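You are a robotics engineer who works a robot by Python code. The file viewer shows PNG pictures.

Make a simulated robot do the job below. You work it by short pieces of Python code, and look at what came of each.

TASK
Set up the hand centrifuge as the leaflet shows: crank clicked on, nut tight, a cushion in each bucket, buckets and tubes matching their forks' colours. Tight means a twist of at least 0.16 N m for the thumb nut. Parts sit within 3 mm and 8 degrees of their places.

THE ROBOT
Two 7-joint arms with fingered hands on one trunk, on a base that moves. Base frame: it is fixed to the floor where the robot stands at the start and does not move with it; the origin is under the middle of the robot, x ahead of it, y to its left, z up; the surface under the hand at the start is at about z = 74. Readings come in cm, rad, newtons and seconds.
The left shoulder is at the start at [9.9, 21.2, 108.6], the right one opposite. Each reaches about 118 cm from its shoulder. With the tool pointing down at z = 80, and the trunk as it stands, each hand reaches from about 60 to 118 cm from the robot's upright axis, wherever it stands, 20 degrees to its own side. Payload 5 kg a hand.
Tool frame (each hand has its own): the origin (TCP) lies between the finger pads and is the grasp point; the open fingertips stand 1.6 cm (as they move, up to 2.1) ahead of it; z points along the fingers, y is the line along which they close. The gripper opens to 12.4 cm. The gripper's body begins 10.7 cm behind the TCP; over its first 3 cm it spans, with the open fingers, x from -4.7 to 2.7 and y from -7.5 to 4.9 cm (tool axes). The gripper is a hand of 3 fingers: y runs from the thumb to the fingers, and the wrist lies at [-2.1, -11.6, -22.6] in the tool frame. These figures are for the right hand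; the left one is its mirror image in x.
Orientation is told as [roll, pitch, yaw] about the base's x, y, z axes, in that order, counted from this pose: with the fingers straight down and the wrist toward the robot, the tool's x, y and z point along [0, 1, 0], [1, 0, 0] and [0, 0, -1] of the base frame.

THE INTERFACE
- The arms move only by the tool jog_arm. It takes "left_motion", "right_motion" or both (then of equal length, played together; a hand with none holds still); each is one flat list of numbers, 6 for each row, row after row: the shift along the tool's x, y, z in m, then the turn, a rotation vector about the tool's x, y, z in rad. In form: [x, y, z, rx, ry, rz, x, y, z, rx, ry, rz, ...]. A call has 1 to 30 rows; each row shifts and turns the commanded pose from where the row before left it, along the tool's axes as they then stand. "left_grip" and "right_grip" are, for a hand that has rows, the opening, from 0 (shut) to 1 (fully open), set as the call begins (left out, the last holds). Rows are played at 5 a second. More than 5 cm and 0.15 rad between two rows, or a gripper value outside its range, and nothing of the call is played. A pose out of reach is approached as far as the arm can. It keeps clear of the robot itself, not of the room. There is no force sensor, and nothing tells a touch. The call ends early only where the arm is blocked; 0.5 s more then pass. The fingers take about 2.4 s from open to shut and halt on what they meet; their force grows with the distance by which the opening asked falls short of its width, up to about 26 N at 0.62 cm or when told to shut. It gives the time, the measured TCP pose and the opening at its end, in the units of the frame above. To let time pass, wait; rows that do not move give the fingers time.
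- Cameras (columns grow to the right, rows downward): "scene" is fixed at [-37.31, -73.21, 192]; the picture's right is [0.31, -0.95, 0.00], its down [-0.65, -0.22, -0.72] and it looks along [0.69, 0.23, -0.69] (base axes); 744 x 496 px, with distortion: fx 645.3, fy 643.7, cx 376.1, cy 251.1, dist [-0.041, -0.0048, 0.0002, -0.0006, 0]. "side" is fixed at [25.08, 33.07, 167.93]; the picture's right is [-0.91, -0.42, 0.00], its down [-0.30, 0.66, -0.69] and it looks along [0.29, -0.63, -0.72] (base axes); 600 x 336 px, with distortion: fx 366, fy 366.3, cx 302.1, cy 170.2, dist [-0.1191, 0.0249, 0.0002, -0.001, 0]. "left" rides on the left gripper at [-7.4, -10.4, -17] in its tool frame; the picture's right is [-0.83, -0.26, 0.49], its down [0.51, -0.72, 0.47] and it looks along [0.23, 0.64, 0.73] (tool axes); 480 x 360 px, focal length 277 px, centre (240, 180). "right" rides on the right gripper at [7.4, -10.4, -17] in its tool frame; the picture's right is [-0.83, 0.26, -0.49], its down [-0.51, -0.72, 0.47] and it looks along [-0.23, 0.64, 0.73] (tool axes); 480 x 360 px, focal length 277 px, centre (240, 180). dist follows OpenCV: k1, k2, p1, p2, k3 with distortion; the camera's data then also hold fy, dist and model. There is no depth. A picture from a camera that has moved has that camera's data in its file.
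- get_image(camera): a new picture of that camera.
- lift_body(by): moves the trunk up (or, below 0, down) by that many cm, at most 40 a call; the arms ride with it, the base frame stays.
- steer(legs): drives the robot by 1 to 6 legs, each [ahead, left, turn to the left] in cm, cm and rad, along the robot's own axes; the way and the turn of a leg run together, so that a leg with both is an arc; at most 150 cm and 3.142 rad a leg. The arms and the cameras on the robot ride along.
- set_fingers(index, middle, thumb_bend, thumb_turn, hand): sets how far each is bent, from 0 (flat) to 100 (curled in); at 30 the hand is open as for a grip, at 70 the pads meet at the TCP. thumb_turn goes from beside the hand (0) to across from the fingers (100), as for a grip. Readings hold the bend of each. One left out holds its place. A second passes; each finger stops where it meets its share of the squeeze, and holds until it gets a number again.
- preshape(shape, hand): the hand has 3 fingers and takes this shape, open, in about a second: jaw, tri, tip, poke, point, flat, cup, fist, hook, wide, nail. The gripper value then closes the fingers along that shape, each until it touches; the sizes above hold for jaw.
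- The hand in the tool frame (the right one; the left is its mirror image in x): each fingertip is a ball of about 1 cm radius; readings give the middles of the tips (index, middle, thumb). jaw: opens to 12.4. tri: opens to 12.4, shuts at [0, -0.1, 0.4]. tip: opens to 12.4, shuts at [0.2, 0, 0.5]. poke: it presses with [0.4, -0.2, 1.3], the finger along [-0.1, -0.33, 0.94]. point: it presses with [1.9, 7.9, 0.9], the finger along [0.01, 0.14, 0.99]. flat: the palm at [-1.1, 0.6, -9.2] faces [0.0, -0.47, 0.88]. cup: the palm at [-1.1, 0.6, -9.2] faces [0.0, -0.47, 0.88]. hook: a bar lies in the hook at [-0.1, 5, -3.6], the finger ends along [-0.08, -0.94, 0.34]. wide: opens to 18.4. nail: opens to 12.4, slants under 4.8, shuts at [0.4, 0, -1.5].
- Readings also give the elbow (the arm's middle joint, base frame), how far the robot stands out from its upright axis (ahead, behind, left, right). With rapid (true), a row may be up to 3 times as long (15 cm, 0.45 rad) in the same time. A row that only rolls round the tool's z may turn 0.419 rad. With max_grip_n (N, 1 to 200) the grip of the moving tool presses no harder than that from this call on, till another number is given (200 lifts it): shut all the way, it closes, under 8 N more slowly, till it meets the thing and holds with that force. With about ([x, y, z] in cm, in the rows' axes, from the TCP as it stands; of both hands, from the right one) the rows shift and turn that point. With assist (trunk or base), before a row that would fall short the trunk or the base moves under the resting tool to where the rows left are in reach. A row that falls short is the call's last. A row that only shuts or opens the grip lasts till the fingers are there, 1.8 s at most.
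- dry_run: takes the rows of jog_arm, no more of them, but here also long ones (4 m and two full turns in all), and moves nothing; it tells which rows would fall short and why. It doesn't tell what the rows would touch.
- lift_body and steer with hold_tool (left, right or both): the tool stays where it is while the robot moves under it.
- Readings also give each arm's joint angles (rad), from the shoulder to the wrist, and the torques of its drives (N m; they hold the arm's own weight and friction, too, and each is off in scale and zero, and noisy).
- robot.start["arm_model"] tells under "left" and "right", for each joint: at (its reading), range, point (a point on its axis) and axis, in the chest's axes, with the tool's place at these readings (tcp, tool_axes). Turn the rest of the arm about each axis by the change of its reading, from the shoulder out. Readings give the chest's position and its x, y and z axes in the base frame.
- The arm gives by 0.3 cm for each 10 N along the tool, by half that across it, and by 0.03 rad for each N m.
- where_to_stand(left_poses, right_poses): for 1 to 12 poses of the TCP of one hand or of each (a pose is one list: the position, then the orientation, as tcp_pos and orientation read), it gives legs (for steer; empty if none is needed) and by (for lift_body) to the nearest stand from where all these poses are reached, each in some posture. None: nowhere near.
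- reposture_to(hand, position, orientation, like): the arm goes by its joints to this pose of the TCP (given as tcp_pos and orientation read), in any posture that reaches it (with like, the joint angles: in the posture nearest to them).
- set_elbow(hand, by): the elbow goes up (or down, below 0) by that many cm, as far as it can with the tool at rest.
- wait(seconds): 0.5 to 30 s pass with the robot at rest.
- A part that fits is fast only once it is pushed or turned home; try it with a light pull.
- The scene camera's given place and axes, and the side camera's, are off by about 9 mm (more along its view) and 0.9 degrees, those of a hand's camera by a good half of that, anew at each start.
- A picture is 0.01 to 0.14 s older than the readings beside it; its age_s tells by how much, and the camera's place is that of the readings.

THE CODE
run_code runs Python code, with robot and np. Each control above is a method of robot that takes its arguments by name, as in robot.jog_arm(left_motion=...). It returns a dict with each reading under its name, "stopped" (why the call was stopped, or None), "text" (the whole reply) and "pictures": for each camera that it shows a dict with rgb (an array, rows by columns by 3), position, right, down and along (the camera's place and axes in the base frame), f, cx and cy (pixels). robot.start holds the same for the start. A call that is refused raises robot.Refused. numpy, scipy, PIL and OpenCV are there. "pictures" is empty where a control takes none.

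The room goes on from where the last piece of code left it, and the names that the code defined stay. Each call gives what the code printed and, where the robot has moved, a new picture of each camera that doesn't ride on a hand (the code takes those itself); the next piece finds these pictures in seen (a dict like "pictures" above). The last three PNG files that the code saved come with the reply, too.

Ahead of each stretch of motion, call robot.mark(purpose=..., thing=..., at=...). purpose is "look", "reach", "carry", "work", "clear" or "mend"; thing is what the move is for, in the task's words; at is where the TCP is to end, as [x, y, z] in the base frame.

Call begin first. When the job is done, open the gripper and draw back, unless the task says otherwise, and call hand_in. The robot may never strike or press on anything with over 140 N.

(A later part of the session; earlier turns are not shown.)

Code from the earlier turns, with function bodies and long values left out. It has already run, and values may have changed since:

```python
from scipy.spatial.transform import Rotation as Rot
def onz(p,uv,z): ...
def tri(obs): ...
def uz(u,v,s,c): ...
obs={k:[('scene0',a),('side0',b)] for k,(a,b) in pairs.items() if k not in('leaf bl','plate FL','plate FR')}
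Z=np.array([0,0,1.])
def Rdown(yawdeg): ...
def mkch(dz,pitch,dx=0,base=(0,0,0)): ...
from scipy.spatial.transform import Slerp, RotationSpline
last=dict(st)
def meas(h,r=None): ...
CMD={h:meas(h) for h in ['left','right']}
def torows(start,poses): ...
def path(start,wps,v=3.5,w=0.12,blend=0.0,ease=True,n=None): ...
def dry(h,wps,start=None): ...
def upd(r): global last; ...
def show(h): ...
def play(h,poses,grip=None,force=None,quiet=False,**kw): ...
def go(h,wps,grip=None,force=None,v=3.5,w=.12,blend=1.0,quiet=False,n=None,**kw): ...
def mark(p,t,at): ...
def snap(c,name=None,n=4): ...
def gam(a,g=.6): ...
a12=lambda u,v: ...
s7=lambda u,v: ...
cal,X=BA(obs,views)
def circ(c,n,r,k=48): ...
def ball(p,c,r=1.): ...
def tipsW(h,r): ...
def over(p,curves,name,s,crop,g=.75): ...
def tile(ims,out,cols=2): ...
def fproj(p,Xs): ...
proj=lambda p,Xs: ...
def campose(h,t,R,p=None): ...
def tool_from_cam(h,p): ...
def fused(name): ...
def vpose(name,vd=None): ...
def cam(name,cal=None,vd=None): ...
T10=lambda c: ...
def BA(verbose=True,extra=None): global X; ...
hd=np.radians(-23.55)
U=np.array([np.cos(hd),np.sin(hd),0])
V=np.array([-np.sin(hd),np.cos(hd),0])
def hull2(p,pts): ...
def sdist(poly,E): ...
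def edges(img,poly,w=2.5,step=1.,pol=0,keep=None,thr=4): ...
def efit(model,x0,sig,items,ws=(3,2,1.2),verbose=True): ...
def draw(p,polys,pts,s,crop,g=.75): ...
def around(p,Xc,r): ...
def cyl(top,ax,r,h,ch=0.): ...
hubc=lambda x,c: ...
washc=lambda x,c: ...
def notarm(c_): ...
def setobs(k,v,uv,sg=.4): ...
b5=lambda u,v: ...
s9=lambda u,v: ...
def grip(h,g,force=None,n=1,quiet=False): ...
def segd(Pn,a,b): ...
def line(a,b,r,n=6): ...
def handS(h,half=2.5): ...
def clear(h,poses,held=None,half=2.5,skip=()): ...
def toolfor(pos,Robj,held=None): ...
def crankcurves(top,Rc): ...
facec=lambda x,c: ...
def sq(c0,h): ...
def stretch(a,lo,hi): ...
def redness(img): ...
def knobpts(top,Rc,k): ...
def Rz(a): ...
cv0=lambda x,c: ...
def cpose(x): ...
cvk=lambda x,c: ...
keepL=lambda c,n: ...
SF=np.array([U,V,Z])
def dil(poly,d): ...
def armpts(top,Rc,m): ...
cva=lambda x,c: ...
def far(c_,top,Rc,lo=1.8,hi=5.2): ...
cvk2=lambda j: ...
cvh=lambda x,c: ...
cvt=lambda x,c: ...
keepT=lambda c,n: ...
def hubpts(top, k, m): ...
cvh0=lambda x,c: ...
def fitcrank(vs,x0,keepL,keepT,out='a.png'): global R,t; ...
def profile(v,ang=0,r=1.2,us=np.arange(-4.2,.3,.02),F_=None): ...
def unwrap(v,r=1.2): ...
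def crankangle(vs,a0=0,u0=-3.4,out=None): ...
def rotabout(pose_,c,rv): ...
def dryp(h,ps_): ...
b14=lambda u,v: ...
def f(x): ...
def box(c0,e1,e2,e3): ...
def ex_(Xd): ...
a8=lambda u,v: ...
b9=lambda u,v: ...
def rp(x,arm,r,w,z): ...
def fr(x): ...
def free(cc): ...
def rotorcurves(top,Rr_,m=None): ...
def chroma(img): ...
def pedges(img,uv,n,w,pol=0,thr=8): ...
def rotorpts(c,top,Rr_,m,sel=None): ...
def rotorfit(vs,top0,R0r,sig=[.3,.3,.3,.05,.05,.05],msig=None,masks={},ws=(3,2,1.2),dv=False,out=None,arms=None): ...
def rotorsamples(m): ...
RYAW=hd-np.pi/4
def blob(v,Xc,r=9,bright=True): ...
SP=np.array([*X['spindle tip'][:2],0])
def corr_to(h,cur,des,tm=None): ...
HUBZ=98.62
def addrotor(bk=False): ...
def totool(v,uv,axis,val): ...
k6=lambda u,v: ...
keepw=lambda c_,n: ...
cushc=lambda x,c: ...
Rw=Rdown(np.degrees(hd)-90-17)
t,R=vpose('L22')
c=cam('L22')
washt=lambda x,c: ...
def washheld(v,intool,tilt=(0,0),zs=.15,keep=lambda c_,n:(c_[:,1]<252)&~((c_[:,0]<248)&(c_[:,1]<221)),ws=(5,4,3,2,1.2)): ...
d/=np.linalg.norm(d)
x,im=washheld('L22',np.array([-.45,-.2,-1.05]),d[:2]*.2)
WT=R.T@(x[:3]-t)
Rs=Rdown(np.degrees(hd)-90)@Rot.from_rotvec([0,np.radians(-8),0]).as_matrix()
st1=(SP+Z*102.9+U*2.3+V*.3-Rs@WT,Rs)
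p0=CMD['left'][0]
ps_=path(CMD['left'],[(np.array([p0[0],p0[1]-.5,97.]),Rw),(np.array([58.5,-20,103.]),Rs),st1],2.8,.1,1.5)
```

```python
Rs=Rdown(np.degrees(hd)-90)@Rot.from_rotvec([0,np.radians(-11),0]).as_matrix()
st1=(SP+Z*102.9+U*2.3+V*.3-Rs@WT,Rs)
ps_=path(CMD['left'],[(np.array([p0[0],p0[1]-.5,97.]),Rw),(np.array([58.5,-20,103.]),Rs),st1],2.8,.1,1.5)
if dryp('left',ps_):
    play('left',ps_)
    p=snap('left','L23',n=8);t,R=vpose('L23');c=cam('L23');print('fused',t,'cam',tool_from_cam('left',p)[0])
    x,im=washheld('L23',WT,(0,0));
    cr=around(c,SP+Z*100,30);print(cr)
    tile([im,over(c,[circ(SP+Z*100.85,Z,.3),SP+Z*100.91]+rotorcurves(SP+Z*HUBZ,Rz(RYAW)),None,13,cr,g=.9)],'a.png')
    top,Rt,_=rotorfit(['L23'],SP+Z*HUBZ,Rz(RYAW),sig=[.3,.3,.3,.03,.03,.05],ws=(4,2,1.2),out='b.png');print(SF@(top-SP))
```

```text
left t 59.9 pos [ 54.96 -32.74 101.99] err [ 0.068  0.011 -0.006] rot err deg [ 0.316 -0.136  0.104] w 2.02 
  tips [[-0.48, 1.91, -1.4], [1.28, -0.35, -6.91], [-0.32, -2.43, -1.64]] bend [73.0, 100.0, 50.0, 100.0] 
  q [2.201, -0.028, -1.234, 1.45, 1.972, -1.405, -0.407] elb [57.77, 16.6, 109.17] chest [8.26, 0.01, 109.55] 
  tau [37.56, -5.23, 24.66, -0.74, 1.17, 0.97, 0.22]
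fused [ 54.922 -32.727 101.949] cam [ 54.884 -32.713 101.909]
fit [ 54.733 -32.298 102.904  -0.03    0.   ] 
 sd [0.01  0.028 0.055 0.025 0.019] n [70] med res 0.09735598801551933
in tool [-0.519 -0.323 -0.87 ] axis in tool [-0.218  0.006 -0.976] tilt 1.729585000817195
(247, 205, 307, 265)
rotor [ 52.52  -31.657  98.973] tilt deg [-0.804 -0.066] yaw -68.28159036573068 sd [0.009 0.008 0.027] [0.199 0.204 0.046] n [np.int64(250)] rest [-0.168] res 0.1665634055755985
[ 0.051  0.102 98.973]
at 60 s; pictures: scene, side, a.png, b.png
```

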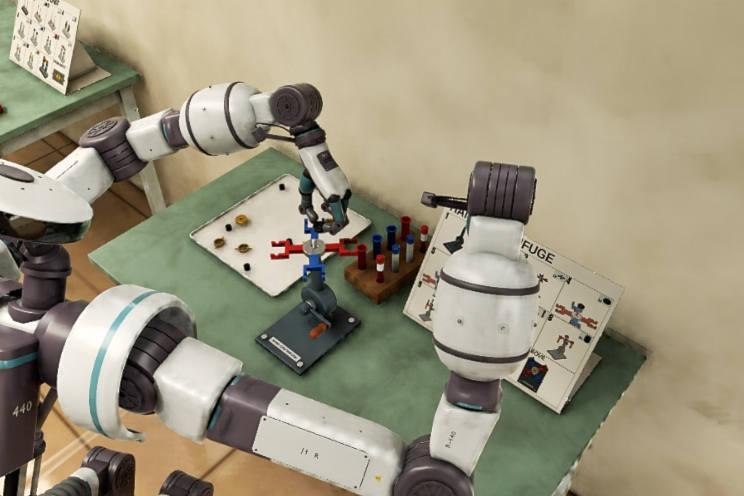

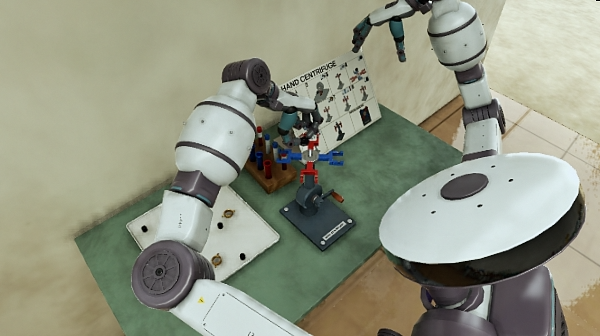

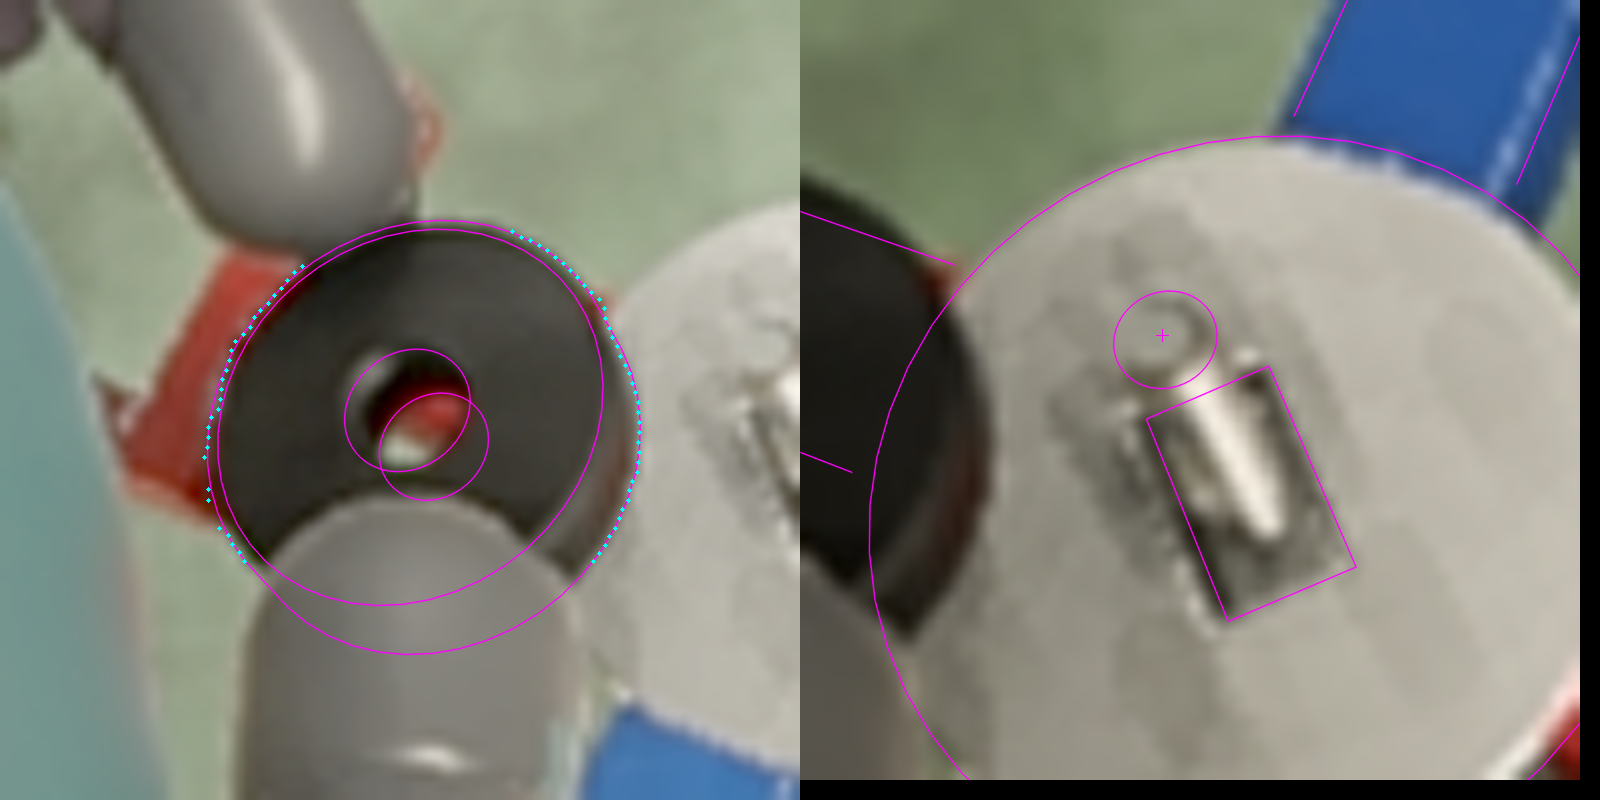

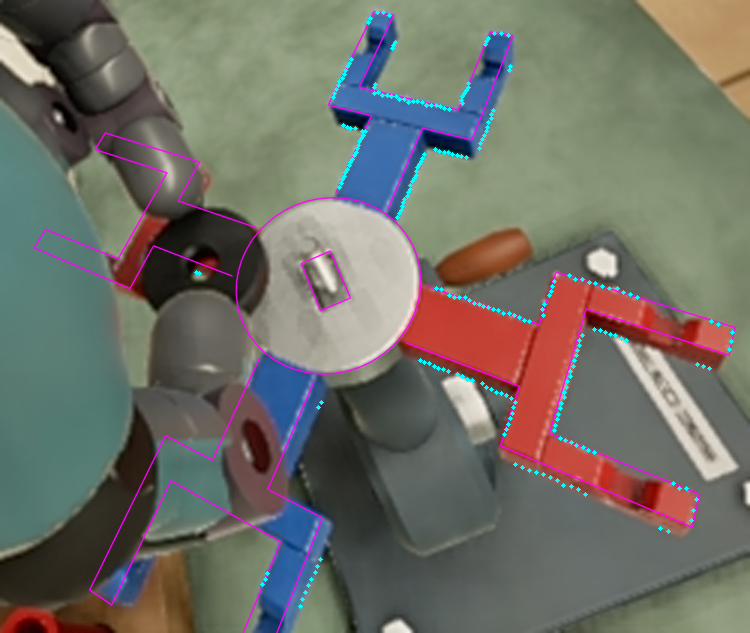

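```python
tipv=onz(c,uz(355,337,13,cr[:2]),100.91);print(SF@(tipv-SP))
wm=t+R@np.array([-.41,-.27,-.46])
d=np.array([*(tipv[:2]*.7+SP[:2]*.3),101.7])-wm
p0,R0_=CMD['left'];p1=p0+d;WT=R.T@(x[:3]-t)
ps_=path(CMD['left'],[(p1+U*.5+Z*.2,R0_),(p1,R0_)],.9,.1,.4)+[(p1-Z*k,R0_) for k in (.15,.4,.65,.9,1.2,1.5)]
play('left',ps_)
p=snap('left','L24',n=6);t,R=vpose('L24');c=cam('L24');print('fused',t)
x,im=washheld('L24',WT,(0,0),ws=(3,2,1.2));tile([im,over(c,[SP+Z*100.91],None,10,around(c,x[:3],40),g=.7)],'a.png');print(SF@(x[:3]-SP))
```

```text
[  0.043  -0.004 100.91 ]
left t 62.3 pos [ 52.75 -31.94  99.68] err [ 0.139  0.199 -0.035] rot err deg [ 0.21  -0.091  0.104] w 2.02 
  tips [[-0.48, 1.91, -1.4], [1.28, -0.35, -6.91], [-0.32, -2.43, -1.64]] bend [73.0, 100.0, 50.0, 100.0] 
  q [2.169, 0.002, -1.255, 1.543, 1.946, -1.361, -0.365] elb [57.64, 17.96, 107.75] chest [8.28, -0.07, 109.65] 
  tau [37.36, -5.1, 25.76, -0.85, 1.06, 0.97, -0.11]
fused [ 52.618 -31.96   99.706]
fit [ 52.425 -31.505 100.687  -0.048   0.029] 
 sd [0.009 0.025 0.049 0.027 0.019] n [64] med res 0.09569503799803583
in tool [-0.539 -0.343 -0.893] axis in tool [-0.246 -0.01  -0.969] tilt 3.2324215243250647
[ -0.097   0.203 100.687]
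at 62 s; pictures: scene, side, a.png
```

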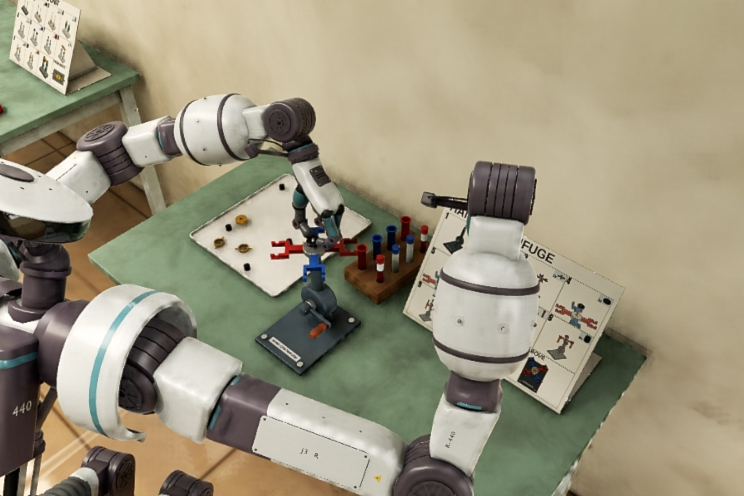

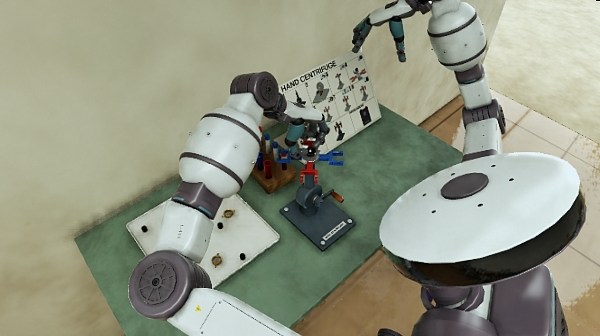

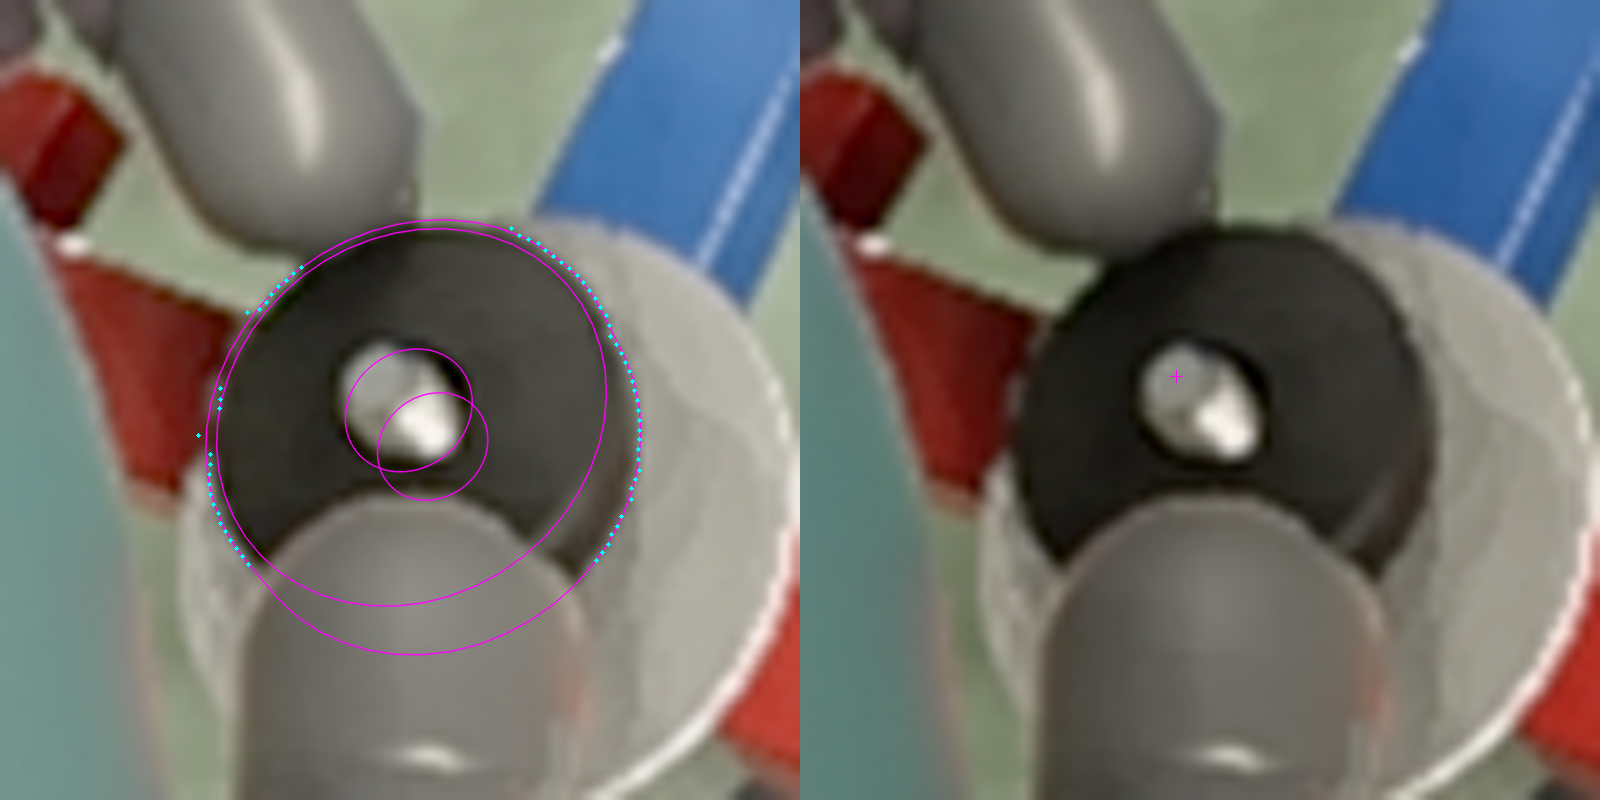

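```python
p0,R0_=CMD['left'];p1=p0-V*.05
play('left',[(p1-Z*k,R0_) for k in (.3,.65,.95,1.15,1.25)])
pA=snap('left','L25',n=4)
p0=CMD['left'][0]
mark('clear','washer',p0+Z*5)
play('left',[(p0,R0_)]*4+[(p0+Z*d,R0_) for d in (.5,1.5,3,4.5,5.6)],grip=3.9/12.4,force=200)
p=snap('left','L26',n=6);c=cam('L26');t,R=vpose('L26')
xw,Es=efit(None,[*SP[:2],99.4,1.48,.68],[.3,.3,.3,.003,.02],[dict(cam=c,curve=washc,pol=1,keep=lambda c_,n:c_[:,1]<255)],ws=(4,2,1.2));print(SF@(xw[:3]-SP))
tile([over(cam('L25'),[],None,10,around(cam('L25'),SP+Z*99.4,35),g=.7),draw(c,[washc(xw,c),proj(c,circ(SP+Z*100.85,Z,.3))],Es,10,around(c,SP+Z*99.4,35))],'a.png')
```

```text
left t 63.4 pos [ 52.65 -32.03  98.63] err [0.059 0.154 0.165] rot err deg [ 0.21  -0.091  0.104] w 2.02 
  tips [[-0.48, 1.91, -1.4], [1.28, -0.35, -6.91], [-0.32, -2.43, -1.64]] bend [73.0, 100.0, 50.0, 100.0] 
  q [2.155, 0.003, -1.262, 1.55, 1.934, -1.354, -0.367] elb [57.67, 17.88, 107.25] chest [8.27, -0.06, 109.65] 
  tau [33.98, -5.62, 23.54, -1.01, 0.91, 0.79, -0.07]
left t 66.9 pos [ 52.67 -32.08 104.  ] err [ 0.079  0.104 -0.065] rot err deg [ 0.21  -0.091  0.104] w 3.84 
  tips [[-0.34, 2.91, -1.32], [1.29, -0.38, -5.63], [-0.28, -2.96, -1.56]] bend [69.0, 93.0, 50.0, 100.0] 
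  q [2.204, -0.016, -1.211, 1.511, 1.972, -1.405, -0.349] elb [57.53, 17.1, 110.19] chest [8.41, 0.07, 109.81] 
  tau [37.06, -4.77, 23.87, -1.6, 1.19, 1.03, 0.17]
fit [ 52.466 -31.706  99.438   1.48    0.68 ] 
 sd [0.022 0.113 0.22  0.003 0.02 ] n [38] med res 0.09762111022158822
[ 0.022  0.036 99.438]
at 67 s; pictures: scene, side, a.png
```

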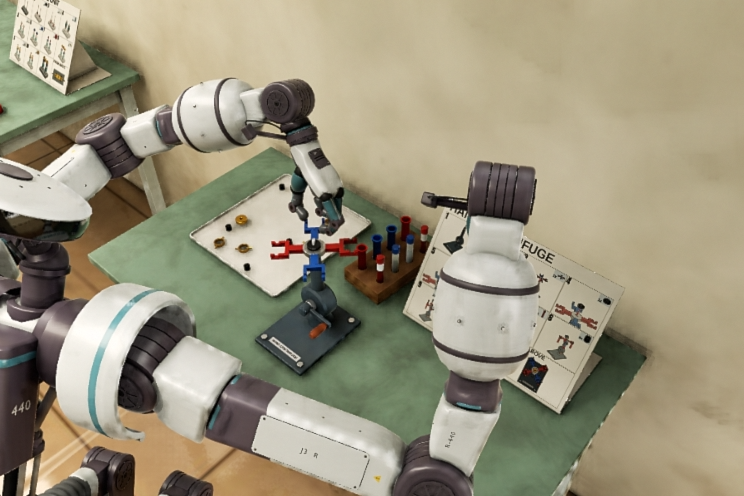

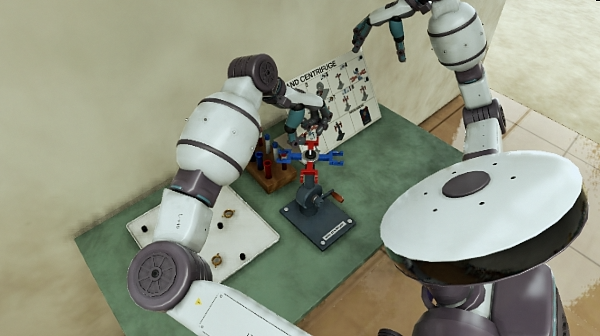

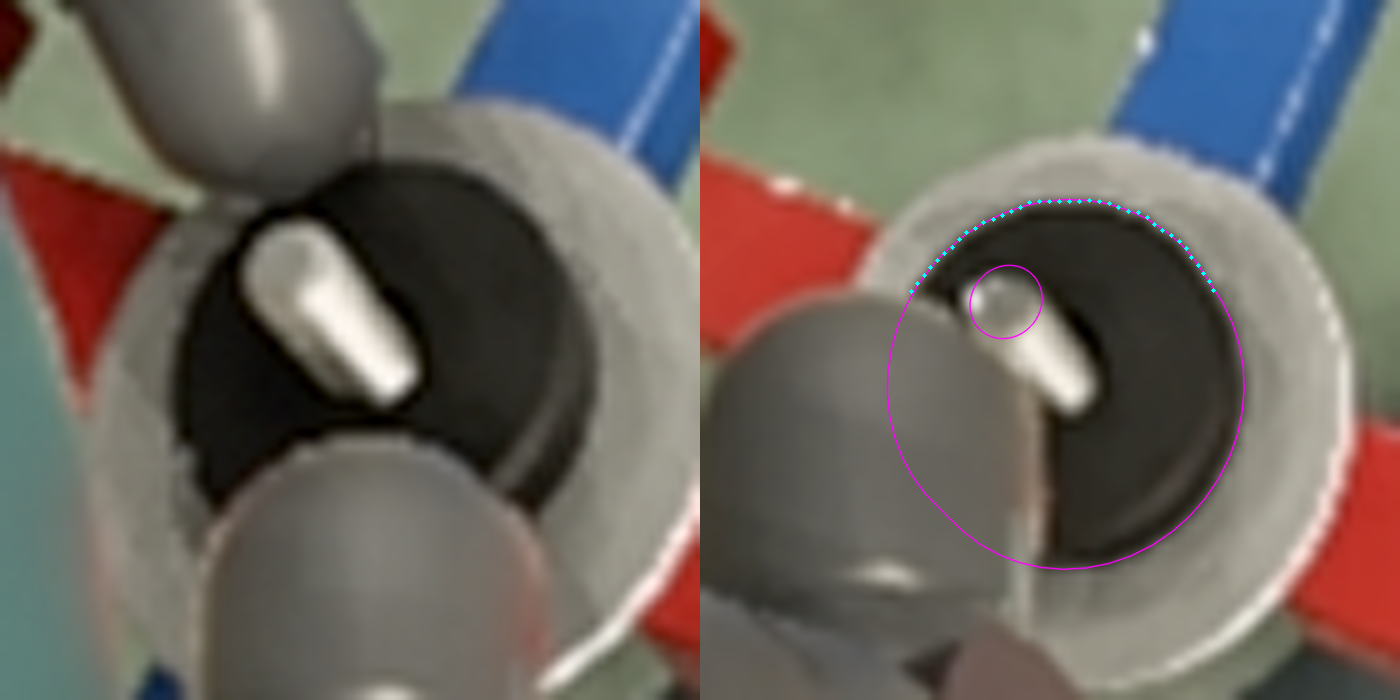

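```python
nut=X['nut'];print(nut,X['cushD'])
for y0,y1 in [(20,-170),(0,-180),(-10,-170),(-20,-190)]:
    wp=[(np.array([66,-12,104.]),Rdown(-60)),(np.array([*nut[:2],82]),Rdown(8)),(np.array([*nut[:2],76]),Rdown(8)),(np.array([66,-12,104.]),Rdown((8+y0)/2)),(SP+Z*104,Rdown(y0)),(SP+Z*101,Rdown(y0))]
    wp+=[(SP+Z*101,Rdown(y)) for y in np.linspace(y0,y1,7)[1:]]
    r=dry('left',wp);print(y0,y1,r['text'].split('\n')[0])
```

```text
[78.688  1.594 75.718] [74.836  3.599 75.288]
20 -170 every row is in reach
0 -180 every row is in reach
-10 -170 every row is in reach
-20 -190 every row is in reach
at 67 s; pictures: scene, side
```

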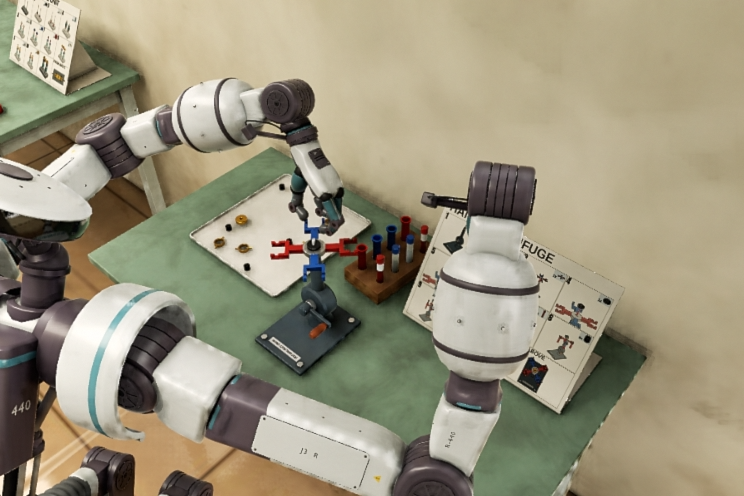

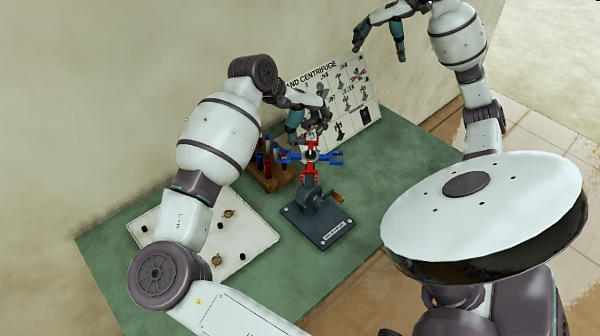

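```python
mark('reach','thumb nut',[*nut[:2],76])
upd(robot.preshape(shape='tip',hand='left'))
Rn=Rdown(8);hov=(np.array([*nut[:2],80.5]),Rn)
sl=Slerp([0,1],Rot.from_matrix([CMD['left'][1],Rn]))
ps_=path(CMD['left'],[(np.array([64,-17,103.5]),sl(.35).as_matrix()),(np.array([76,-1.5,89]),sl(.9).as_matrix()),hov],3.6,.13,1.5);print(len(ps_),clear('left',ps_,half=4))
if dryp('left',ps_):
    play('left',ps_,grip=4.5/12.4)
    p=snap('left','L27',n=8);t,R=vpose('L27');c=cam('L27');print('fused',t)
    over(c,[circ(nut,Z,1.5),circ(nut-Z*1.25,Z,1.5)],'a.png',3,(0,0,480,360),g=.8)
    over(c,[],'b.png',14,around(c,nut,32),g=.8);print(around(c,nut,32))
```

```text
19 [((1.8, 1), ('hand', 'stud')), ((3.2, 2), ('hand', 'arm1')), ((3.4, 3), ('hand', 'pr11')), ((3.5, 1), ('hand', 'arm0')), ((3.5, 1), ('hand', 'column')), ((3.5, 2), ('hand', 'bar1'))]
left t 72.6 pos [78.8   1.53 80.49] err [ 0.112 -0.064 -0.01 ] rot err deg [-0.413  0.058 -0.035] w 4.5 
  tips [[0.01, 3.26, 0.41], [1.29, -0.38, -5.63], [0.07, -3.4, 0.46]] bend [55.0, 93.0, 55.0, 100.0] 
  q [2.161, 0.567, -1.637, 1.871, 0.866, -1.431, 1.52] elb [52.2, 43.91, 106.4] chest [8.25, -0.03, 109.72] 
  tau [38.48, -5.35, 24.75, -1.6, -1.09, 0.18, 0.17]
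fused [78.87   1.628 80.474]
(233, 227, 297, 291)
at 73 s; pictures: scene, side, a.png, b.png
```

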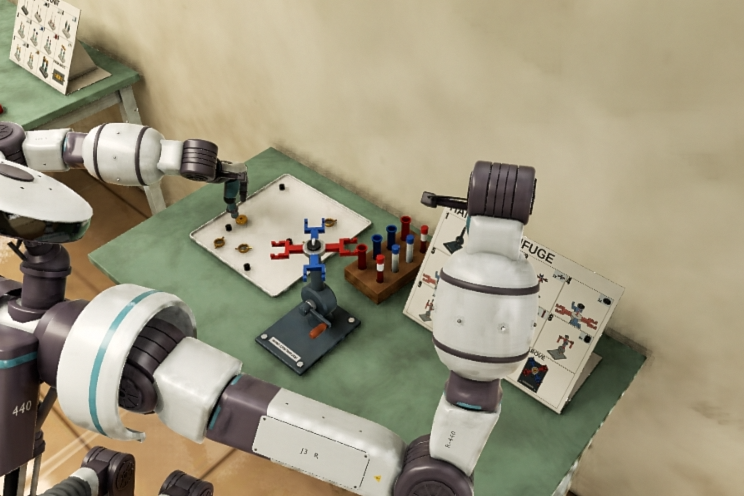

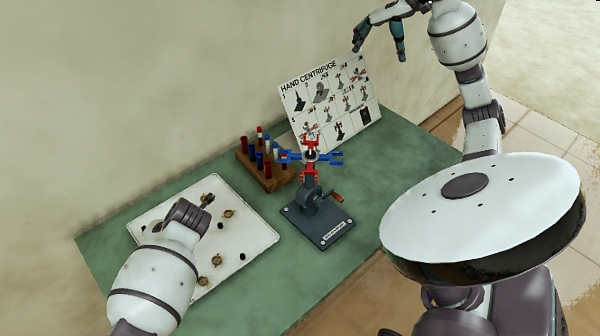

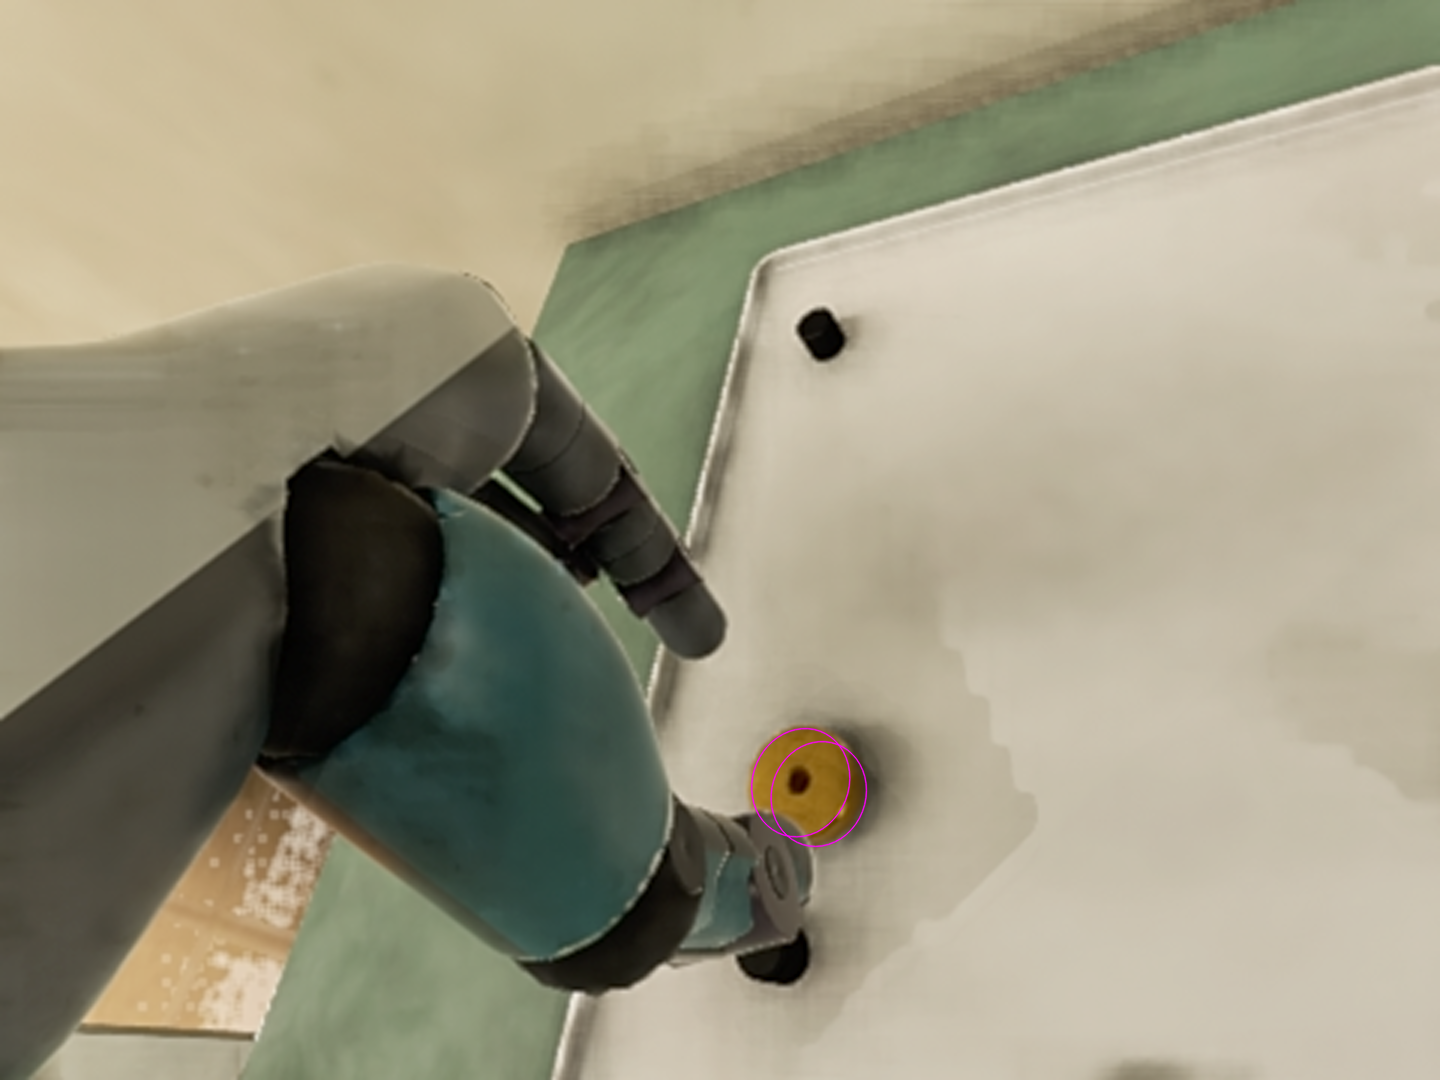

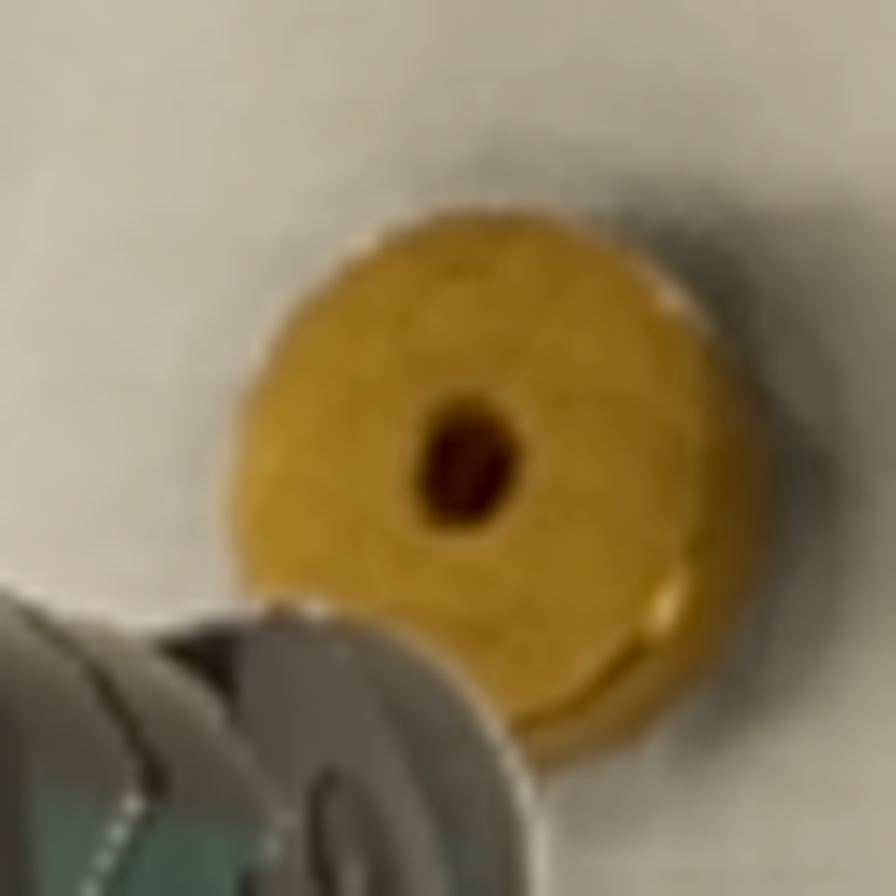

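```python
def yellow(img):
    a=img.astype(float);return np.clip((a[...,0]-a[...,2])/(a.sum(2)+20)*500,0,255)
nutc=lambda x,c:hull2(c,cyl(x[:3],Z,x[3],x[4],.07))
hole=uz(468,466,14,(233,227));setobs('nut','L27',hole,.3)
print(tri([(cam(o[0]),o[1]) for o in obs['nut']]))
xn,Es=efit(None,[*onz(c,hole,75.7),1.55,1.25],[.2,.2,.02,.2,.2],[dict(cam=c,curve=nutc,pol=-1,img=yellow(c['rgb']),keep=lambda c_,n:~((c_[:,0]<273)&(c_[:,1]>267)))])
print(onz(c,hole,75.7));im1=draw(c,[nutc(xn,c)],Es,10,around(c,nut,32))
xq,Eq=efit(None,[*X['cushC'][:2],75.95,.77,1.45],[.5,.5,.02,.02,.05],[dict(cam=c,curve=cushc,pol=1)])
nc=onz(c,hole,75.7)
tg=np.array([nc[0],nc[1],75.97])-np.array([.08,.02,0])-Rn@[-.1,-.06,0]
r=go('left',[(tg,Rn)],v=1.4)
p=snap('left','L28',n=6);t,R=vpose('L28');c=cam('L28');print('fused',t)
def holeblob(v,Xc,r=7): return blob(v,Xc,r,bright=False)
h2=holeblob('L28',nc);n2=onz(c,h2,75.7);print('nut',n2,'in tool',R.T@(n2-t))
tile([im1,over(c,[n2,circ(n2,Z,1.55)]+[ball(c,t+R@np.array(x),.95) for x in last['left_fingertips'][::2]],None,5,(170,170,320,340))],'a.png')
```

```text
(array([78.691,  1.592, 75.705]), array([0.005, 0.007, 0.006]))
fit [78.744  1.659 75.7    1.535  1.174] 
 sd [0.017 0.011 0.02  0.012 0.065] n [88] med res 0.11764558781059317
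[78.696  1.599 75.7  ]
fit [95.465 -3.05  75.95   0.755  1.483] 
 sd [0.031 0.008 0.02  0.008 0.028] n [52] med res 0.09786307631120156
left t 73.9 pos [78.75  1.55 76.19] err [ 0.088 -0.137  0.22 ] rot err deg [-0.397 -0.055 -0.15 ] w 4.5 
  tips [[0.01, 3.26, 0.41], [1.29, -0.38, -5.63], [0.07, -3.4, 0.46]] bend [55.0, 93.0, 55.0, 100.0] 
  q [2.112, 0.562, -1.67, 1.859, 0.803, -1.395, 1.546] elb [51.68, 43.57, 104.12] chest [8.25, -0.04, 109.74] 
  tau [37.87, -4.89, 24.57, -0.36, -0.66, -0.05, 0.28]
fused [78.746  1.674 76.166]
nut [78.723  1.745 75.7  ] in tool [ 0.077 -0.013  0.465]
at 74 s; pictures: scene, side, a.png
```

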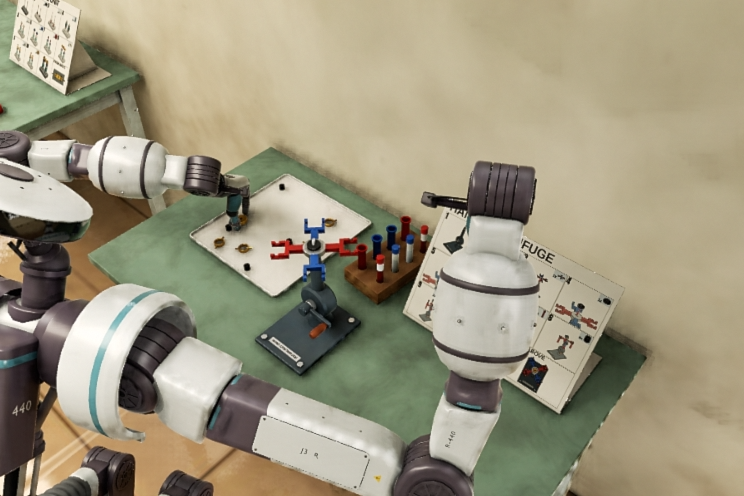

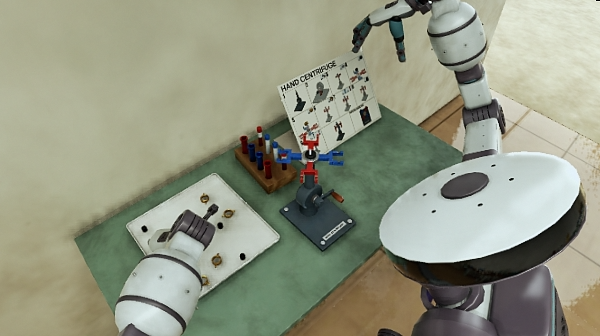

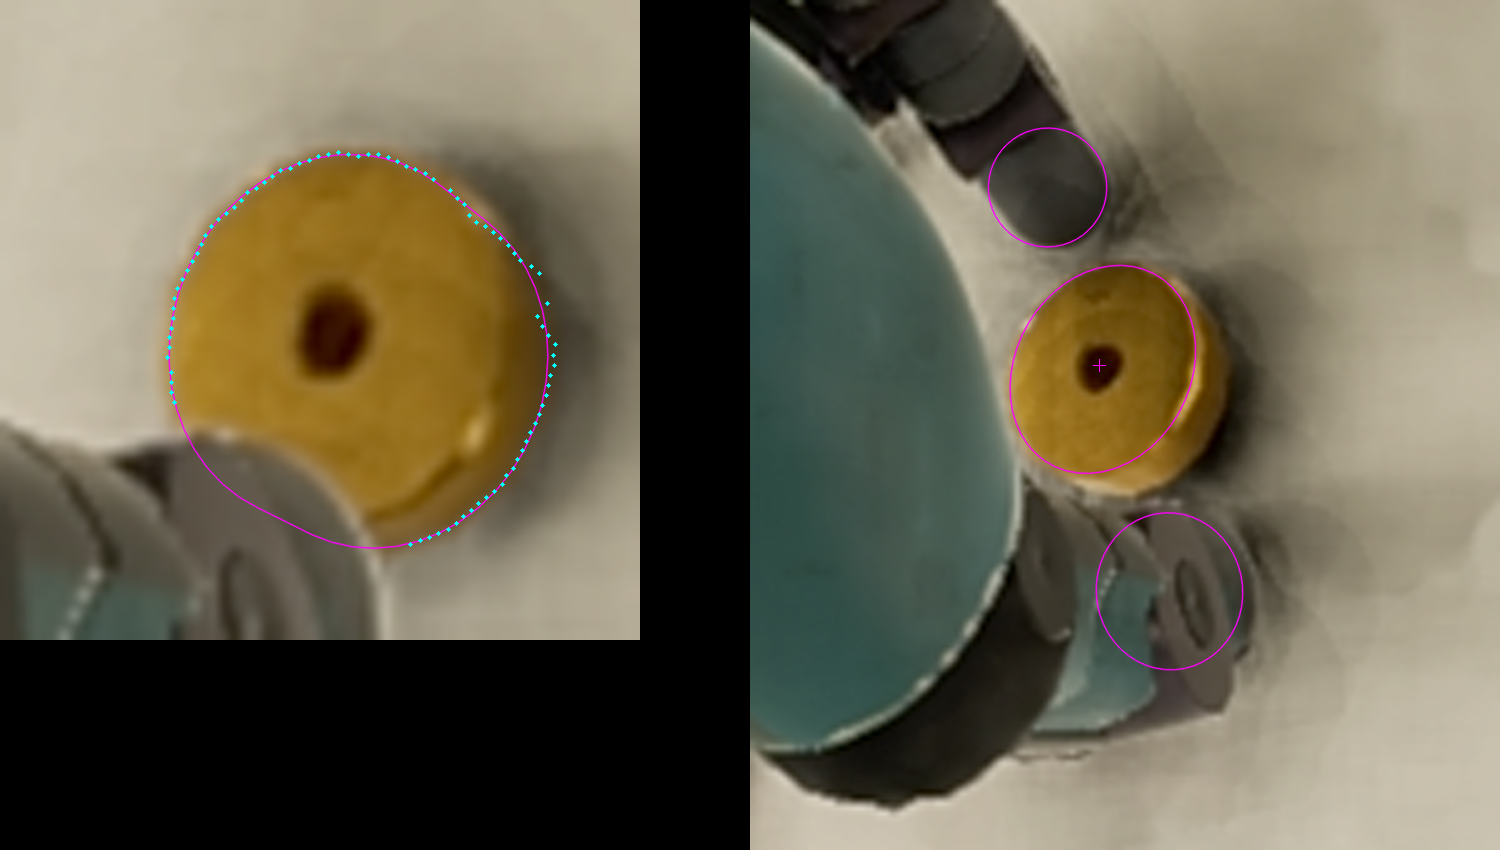

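```python
p0=CMD['left'][0]+Rn@[.12,0,0]
play('left',[(p0,Rn)]*7,grip=0,force=10)
mark('carry','thumb nut',[SP[0],SP[1],102.6])
play('left',[(p0+Z*d,Rn) for d in (.5,1.3,2.2,3.2)])
p=snap('left','L29',n=6);t,R=vpose('L29');c=cam('L29')
NR,NH=1.56,1.2
nutt=lambda x,c:hull2(c,cyl(x[:3],[x[3],x[4],1],NR,NH,.07))
def nutheld(v,x0,zs=.1,ts=.1,ws=(3,2,1.2),sc=10):
    t,R=vpose(v);c=cam(v);uv0=proj(c,x0)[0]
    keep=lambda c_,n:~((n[:,1]>.55)&(n[:,0]<.6))&~((n[:,1]<-.7)&(n[:,0]<.1))&~((c_[:,0]<225)&(c_[:,1]>240))
    x,Es=efit(None,[*x0,0,0],[.5,.5,zs,ts,ts],[dict(cam=c,curve=nutt,pol=-1,keep=keep,img=yellow(c['rgb']))],ws=ws,verbose=False)
    ax=np.array([x[3],x[4],1.]);ax/=np.linalg.norm(ax)
    hb=holeblob(v,x[:3]);print('nut top',x[:3],'in tool',R.T@(x[:3]-t),'axis in tool',R.T@ax,'tilt',np.degrees(np.arccos(ax[2])),'hole px off',hb-proj(c,x[:3])[0])
    return x,draw(c,[nutt(x,c),proj(c,circ(x[:3],ax,.35)),proj(c,circ(x[:3],ax,NR-.07))],Es,sc,around(c,x[:3],38),g=.8)
x,im=nutheld('L29',t+R@[-.05,-.05,.47]);tile([im,over(c,[],None,10,around(c,x[:3],38),g=.8)],'a.png')
```

```text
left t 75.8 pos [78.74  1.69 76.03] err [ 0.095 -0.115  0.06 ] rot err deg [-0.308 -0.275  0.021] w 2.63 
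  tips [[-0.25, 2.16, 0.47], [1.22, -0.47, -6.51], [-0.05, -2.42, 0.28]] bend [61.0, 97.0, 61.0, 100.0] 
  q [2.112, 0.564, -1.67, 1.861, 0.798, -1.395, 1.548] elb [51.82, 43.94, 104.43] chest [8.22, -0.04, 109.74] 
  tau [35.9, -5.03, 24.29, -0.22, -0.47, 0.03, 0.2]
left t 77.0 pos [78.57  1.96 79.11] err [-0.075  0.155 -0.06 ] rot err deg [-0.325 -0.161 -0.094] w 2.62 
  tips [[-0.25, 2.16, 0.47], [1.23, -0.32, -7.08], [-0.05, -2.42, 0.28]] bend [61.0, 100.0, 61.0, 100.0] 
  q [2.14, 0.572, -1.649, 1.876, 0.84, -1.419, 1.531] elb [52.04, 44.16, 106.23] chest [8.25, 0.02, 109.98] 
  tau [37.85, -5.71, 25.9, -1.41, -0.97, 0.09, 0.14]
nut top [78.822  2.021 78.568] in tool [0.037 0.234 0.583] axis in tool [ 0.008  0.095 -0.995] tilt 5.429235067887248 hole px off [0.863 1.471]
at 77 s; pictures: scene, side, a.png
```

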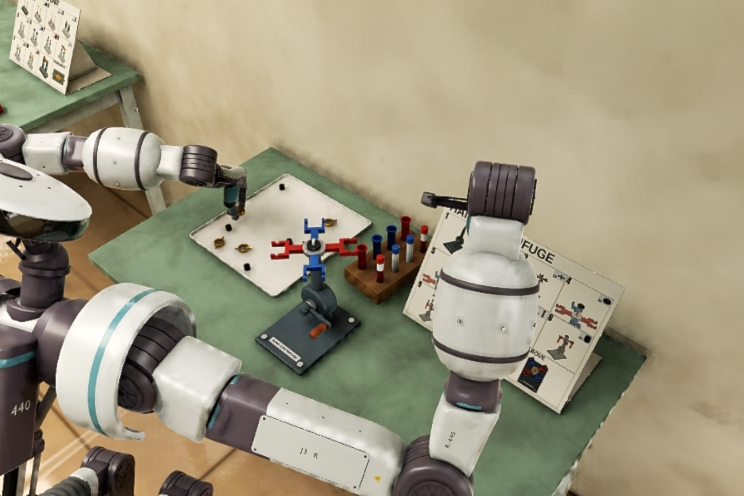

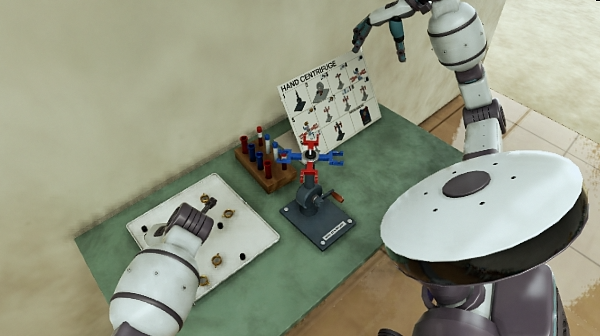

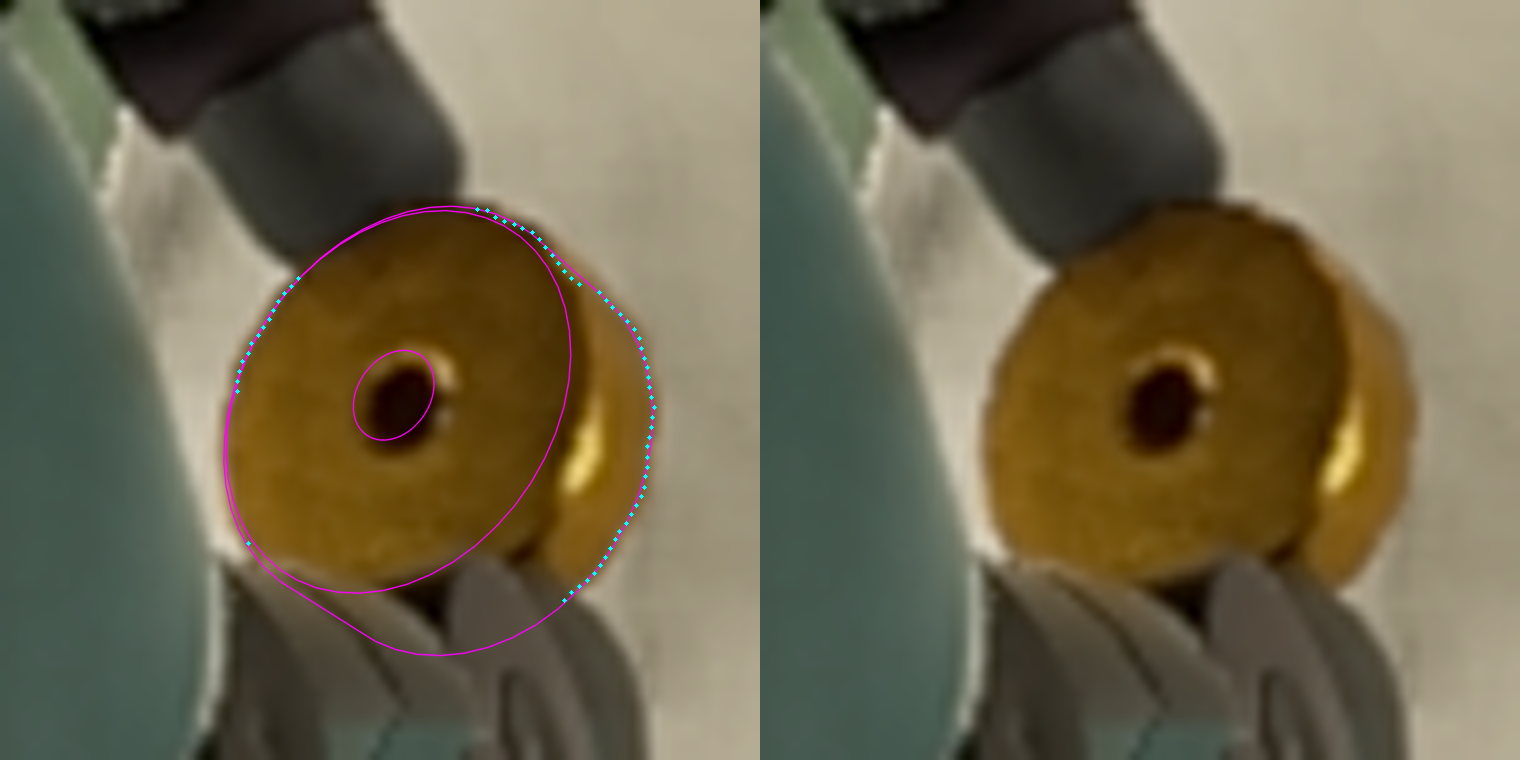

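```python
def nutitems(c,pz,extra_keep=None):
    k1=lambda c_,n:~((n[:,1]>.55)&(n[:,0]<.6))&~((n[:,1]<-.6)&(n[:,0]<-.05))&~((c_[:,0]<224.5)&(c_[:,1]>246))
    sil=lambda x,c:hull2(c,cyl(pz(x)[0],pz(x)[1],pz(x)[2],pz(x)[3],.1))
    def topf(x,c):
        q=proj(c,circ(pz(x)[0],pz(x)[1],pz(x)[2]-.1));return q if np.sum(q[:-1,0]*q[1:,1]-q[1:,0]*q[:-1,1])>0 else q[::-1]
    def hol(x,c):
        q=proj(c,circ(pz(x)[0]-.05*np.array(pz(x)[1]),pz(x)[1],pz(x)[4]));return q if np.sum(q[:-1,0]*q[1:,1]-q[1:,0]*q[:-1,1])>0 else q[::-1]
    return [dict(cam=c,curve=sil,pol=0,keep=k1),dict(cam=c,curve=topf,pol=0,keep=lambda c_,n:(n[:,0]>.6),thr=8),dict(cam=c,curve=hol,pol=1)]
c=cam('L28');pz=lambda x:(x[:3],Z,x[3],x[4],x[5]);its=nutitems(c,pz)
xn,Es=efit(None,[*n2,1.6,1.2,.33],[.3,.3,.02,.2,.2,.1],its,ws=(2,1.5,1.2))
ims=[draw(c,[it['curve'](xn,c) for it in its],Es,10,around(c,n2,38),g=.8)];NR,NH,NHO=xn[3:]
def nutheld(v,x0,zs=.1,ts=.1,ws=(3,2,1.2),sc=10):
    t,R=vpose(v);c=cam(v);pz=lambda x:(x[:3],np.array([x[3],x[4],1.]),NR,NH,NHO);its=nutitems(c,pz)
    hb=holeblob(v,x0);x0=onz(c,hb,x0[2]) if np.linalg.norm(hb-proj(c,x0)[0])<5 else x0
    x,Es=efit(None,[*x0,0,0],[.5,.5,zs,ts,ts],its,ws=ws,verbose=False)
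    ax=np.array([x[3],x[4],1.]);ax/=np.linalg.norm(ax)
    print('nut top',x[:3],'in tool',R.T@(x[:3]-t),'axis in tool',R.T@ax,'tilt',np.degrees(np.arccos(ax[2])))
    return x,draw(c,[it['curve'](x,c) for it in its],Es,sc,around(c,x[:3],38),g=.8)
t,R=vpose('L29');x,im=nutheld('L29',t+R@[-.05,-.05,.35],ws=(2,1.5,1.2));tile(ims+[im],'a.png')
```

```text
fit [78.732  1.742 75.7    1.629  1.034  0.349] 
 sd [0.012 0.012 0.02  0.007 0.016 0.011] n [69, 39, 25] med res 0.17324538125826722
nut top [78.726  1.954 78.585] in tool [-0.016  0.13   0.566] axis in tool [-0.021  0.009 -1.   ] tilt 0.9862590268265269
at 77 s; pictures: a.png
```

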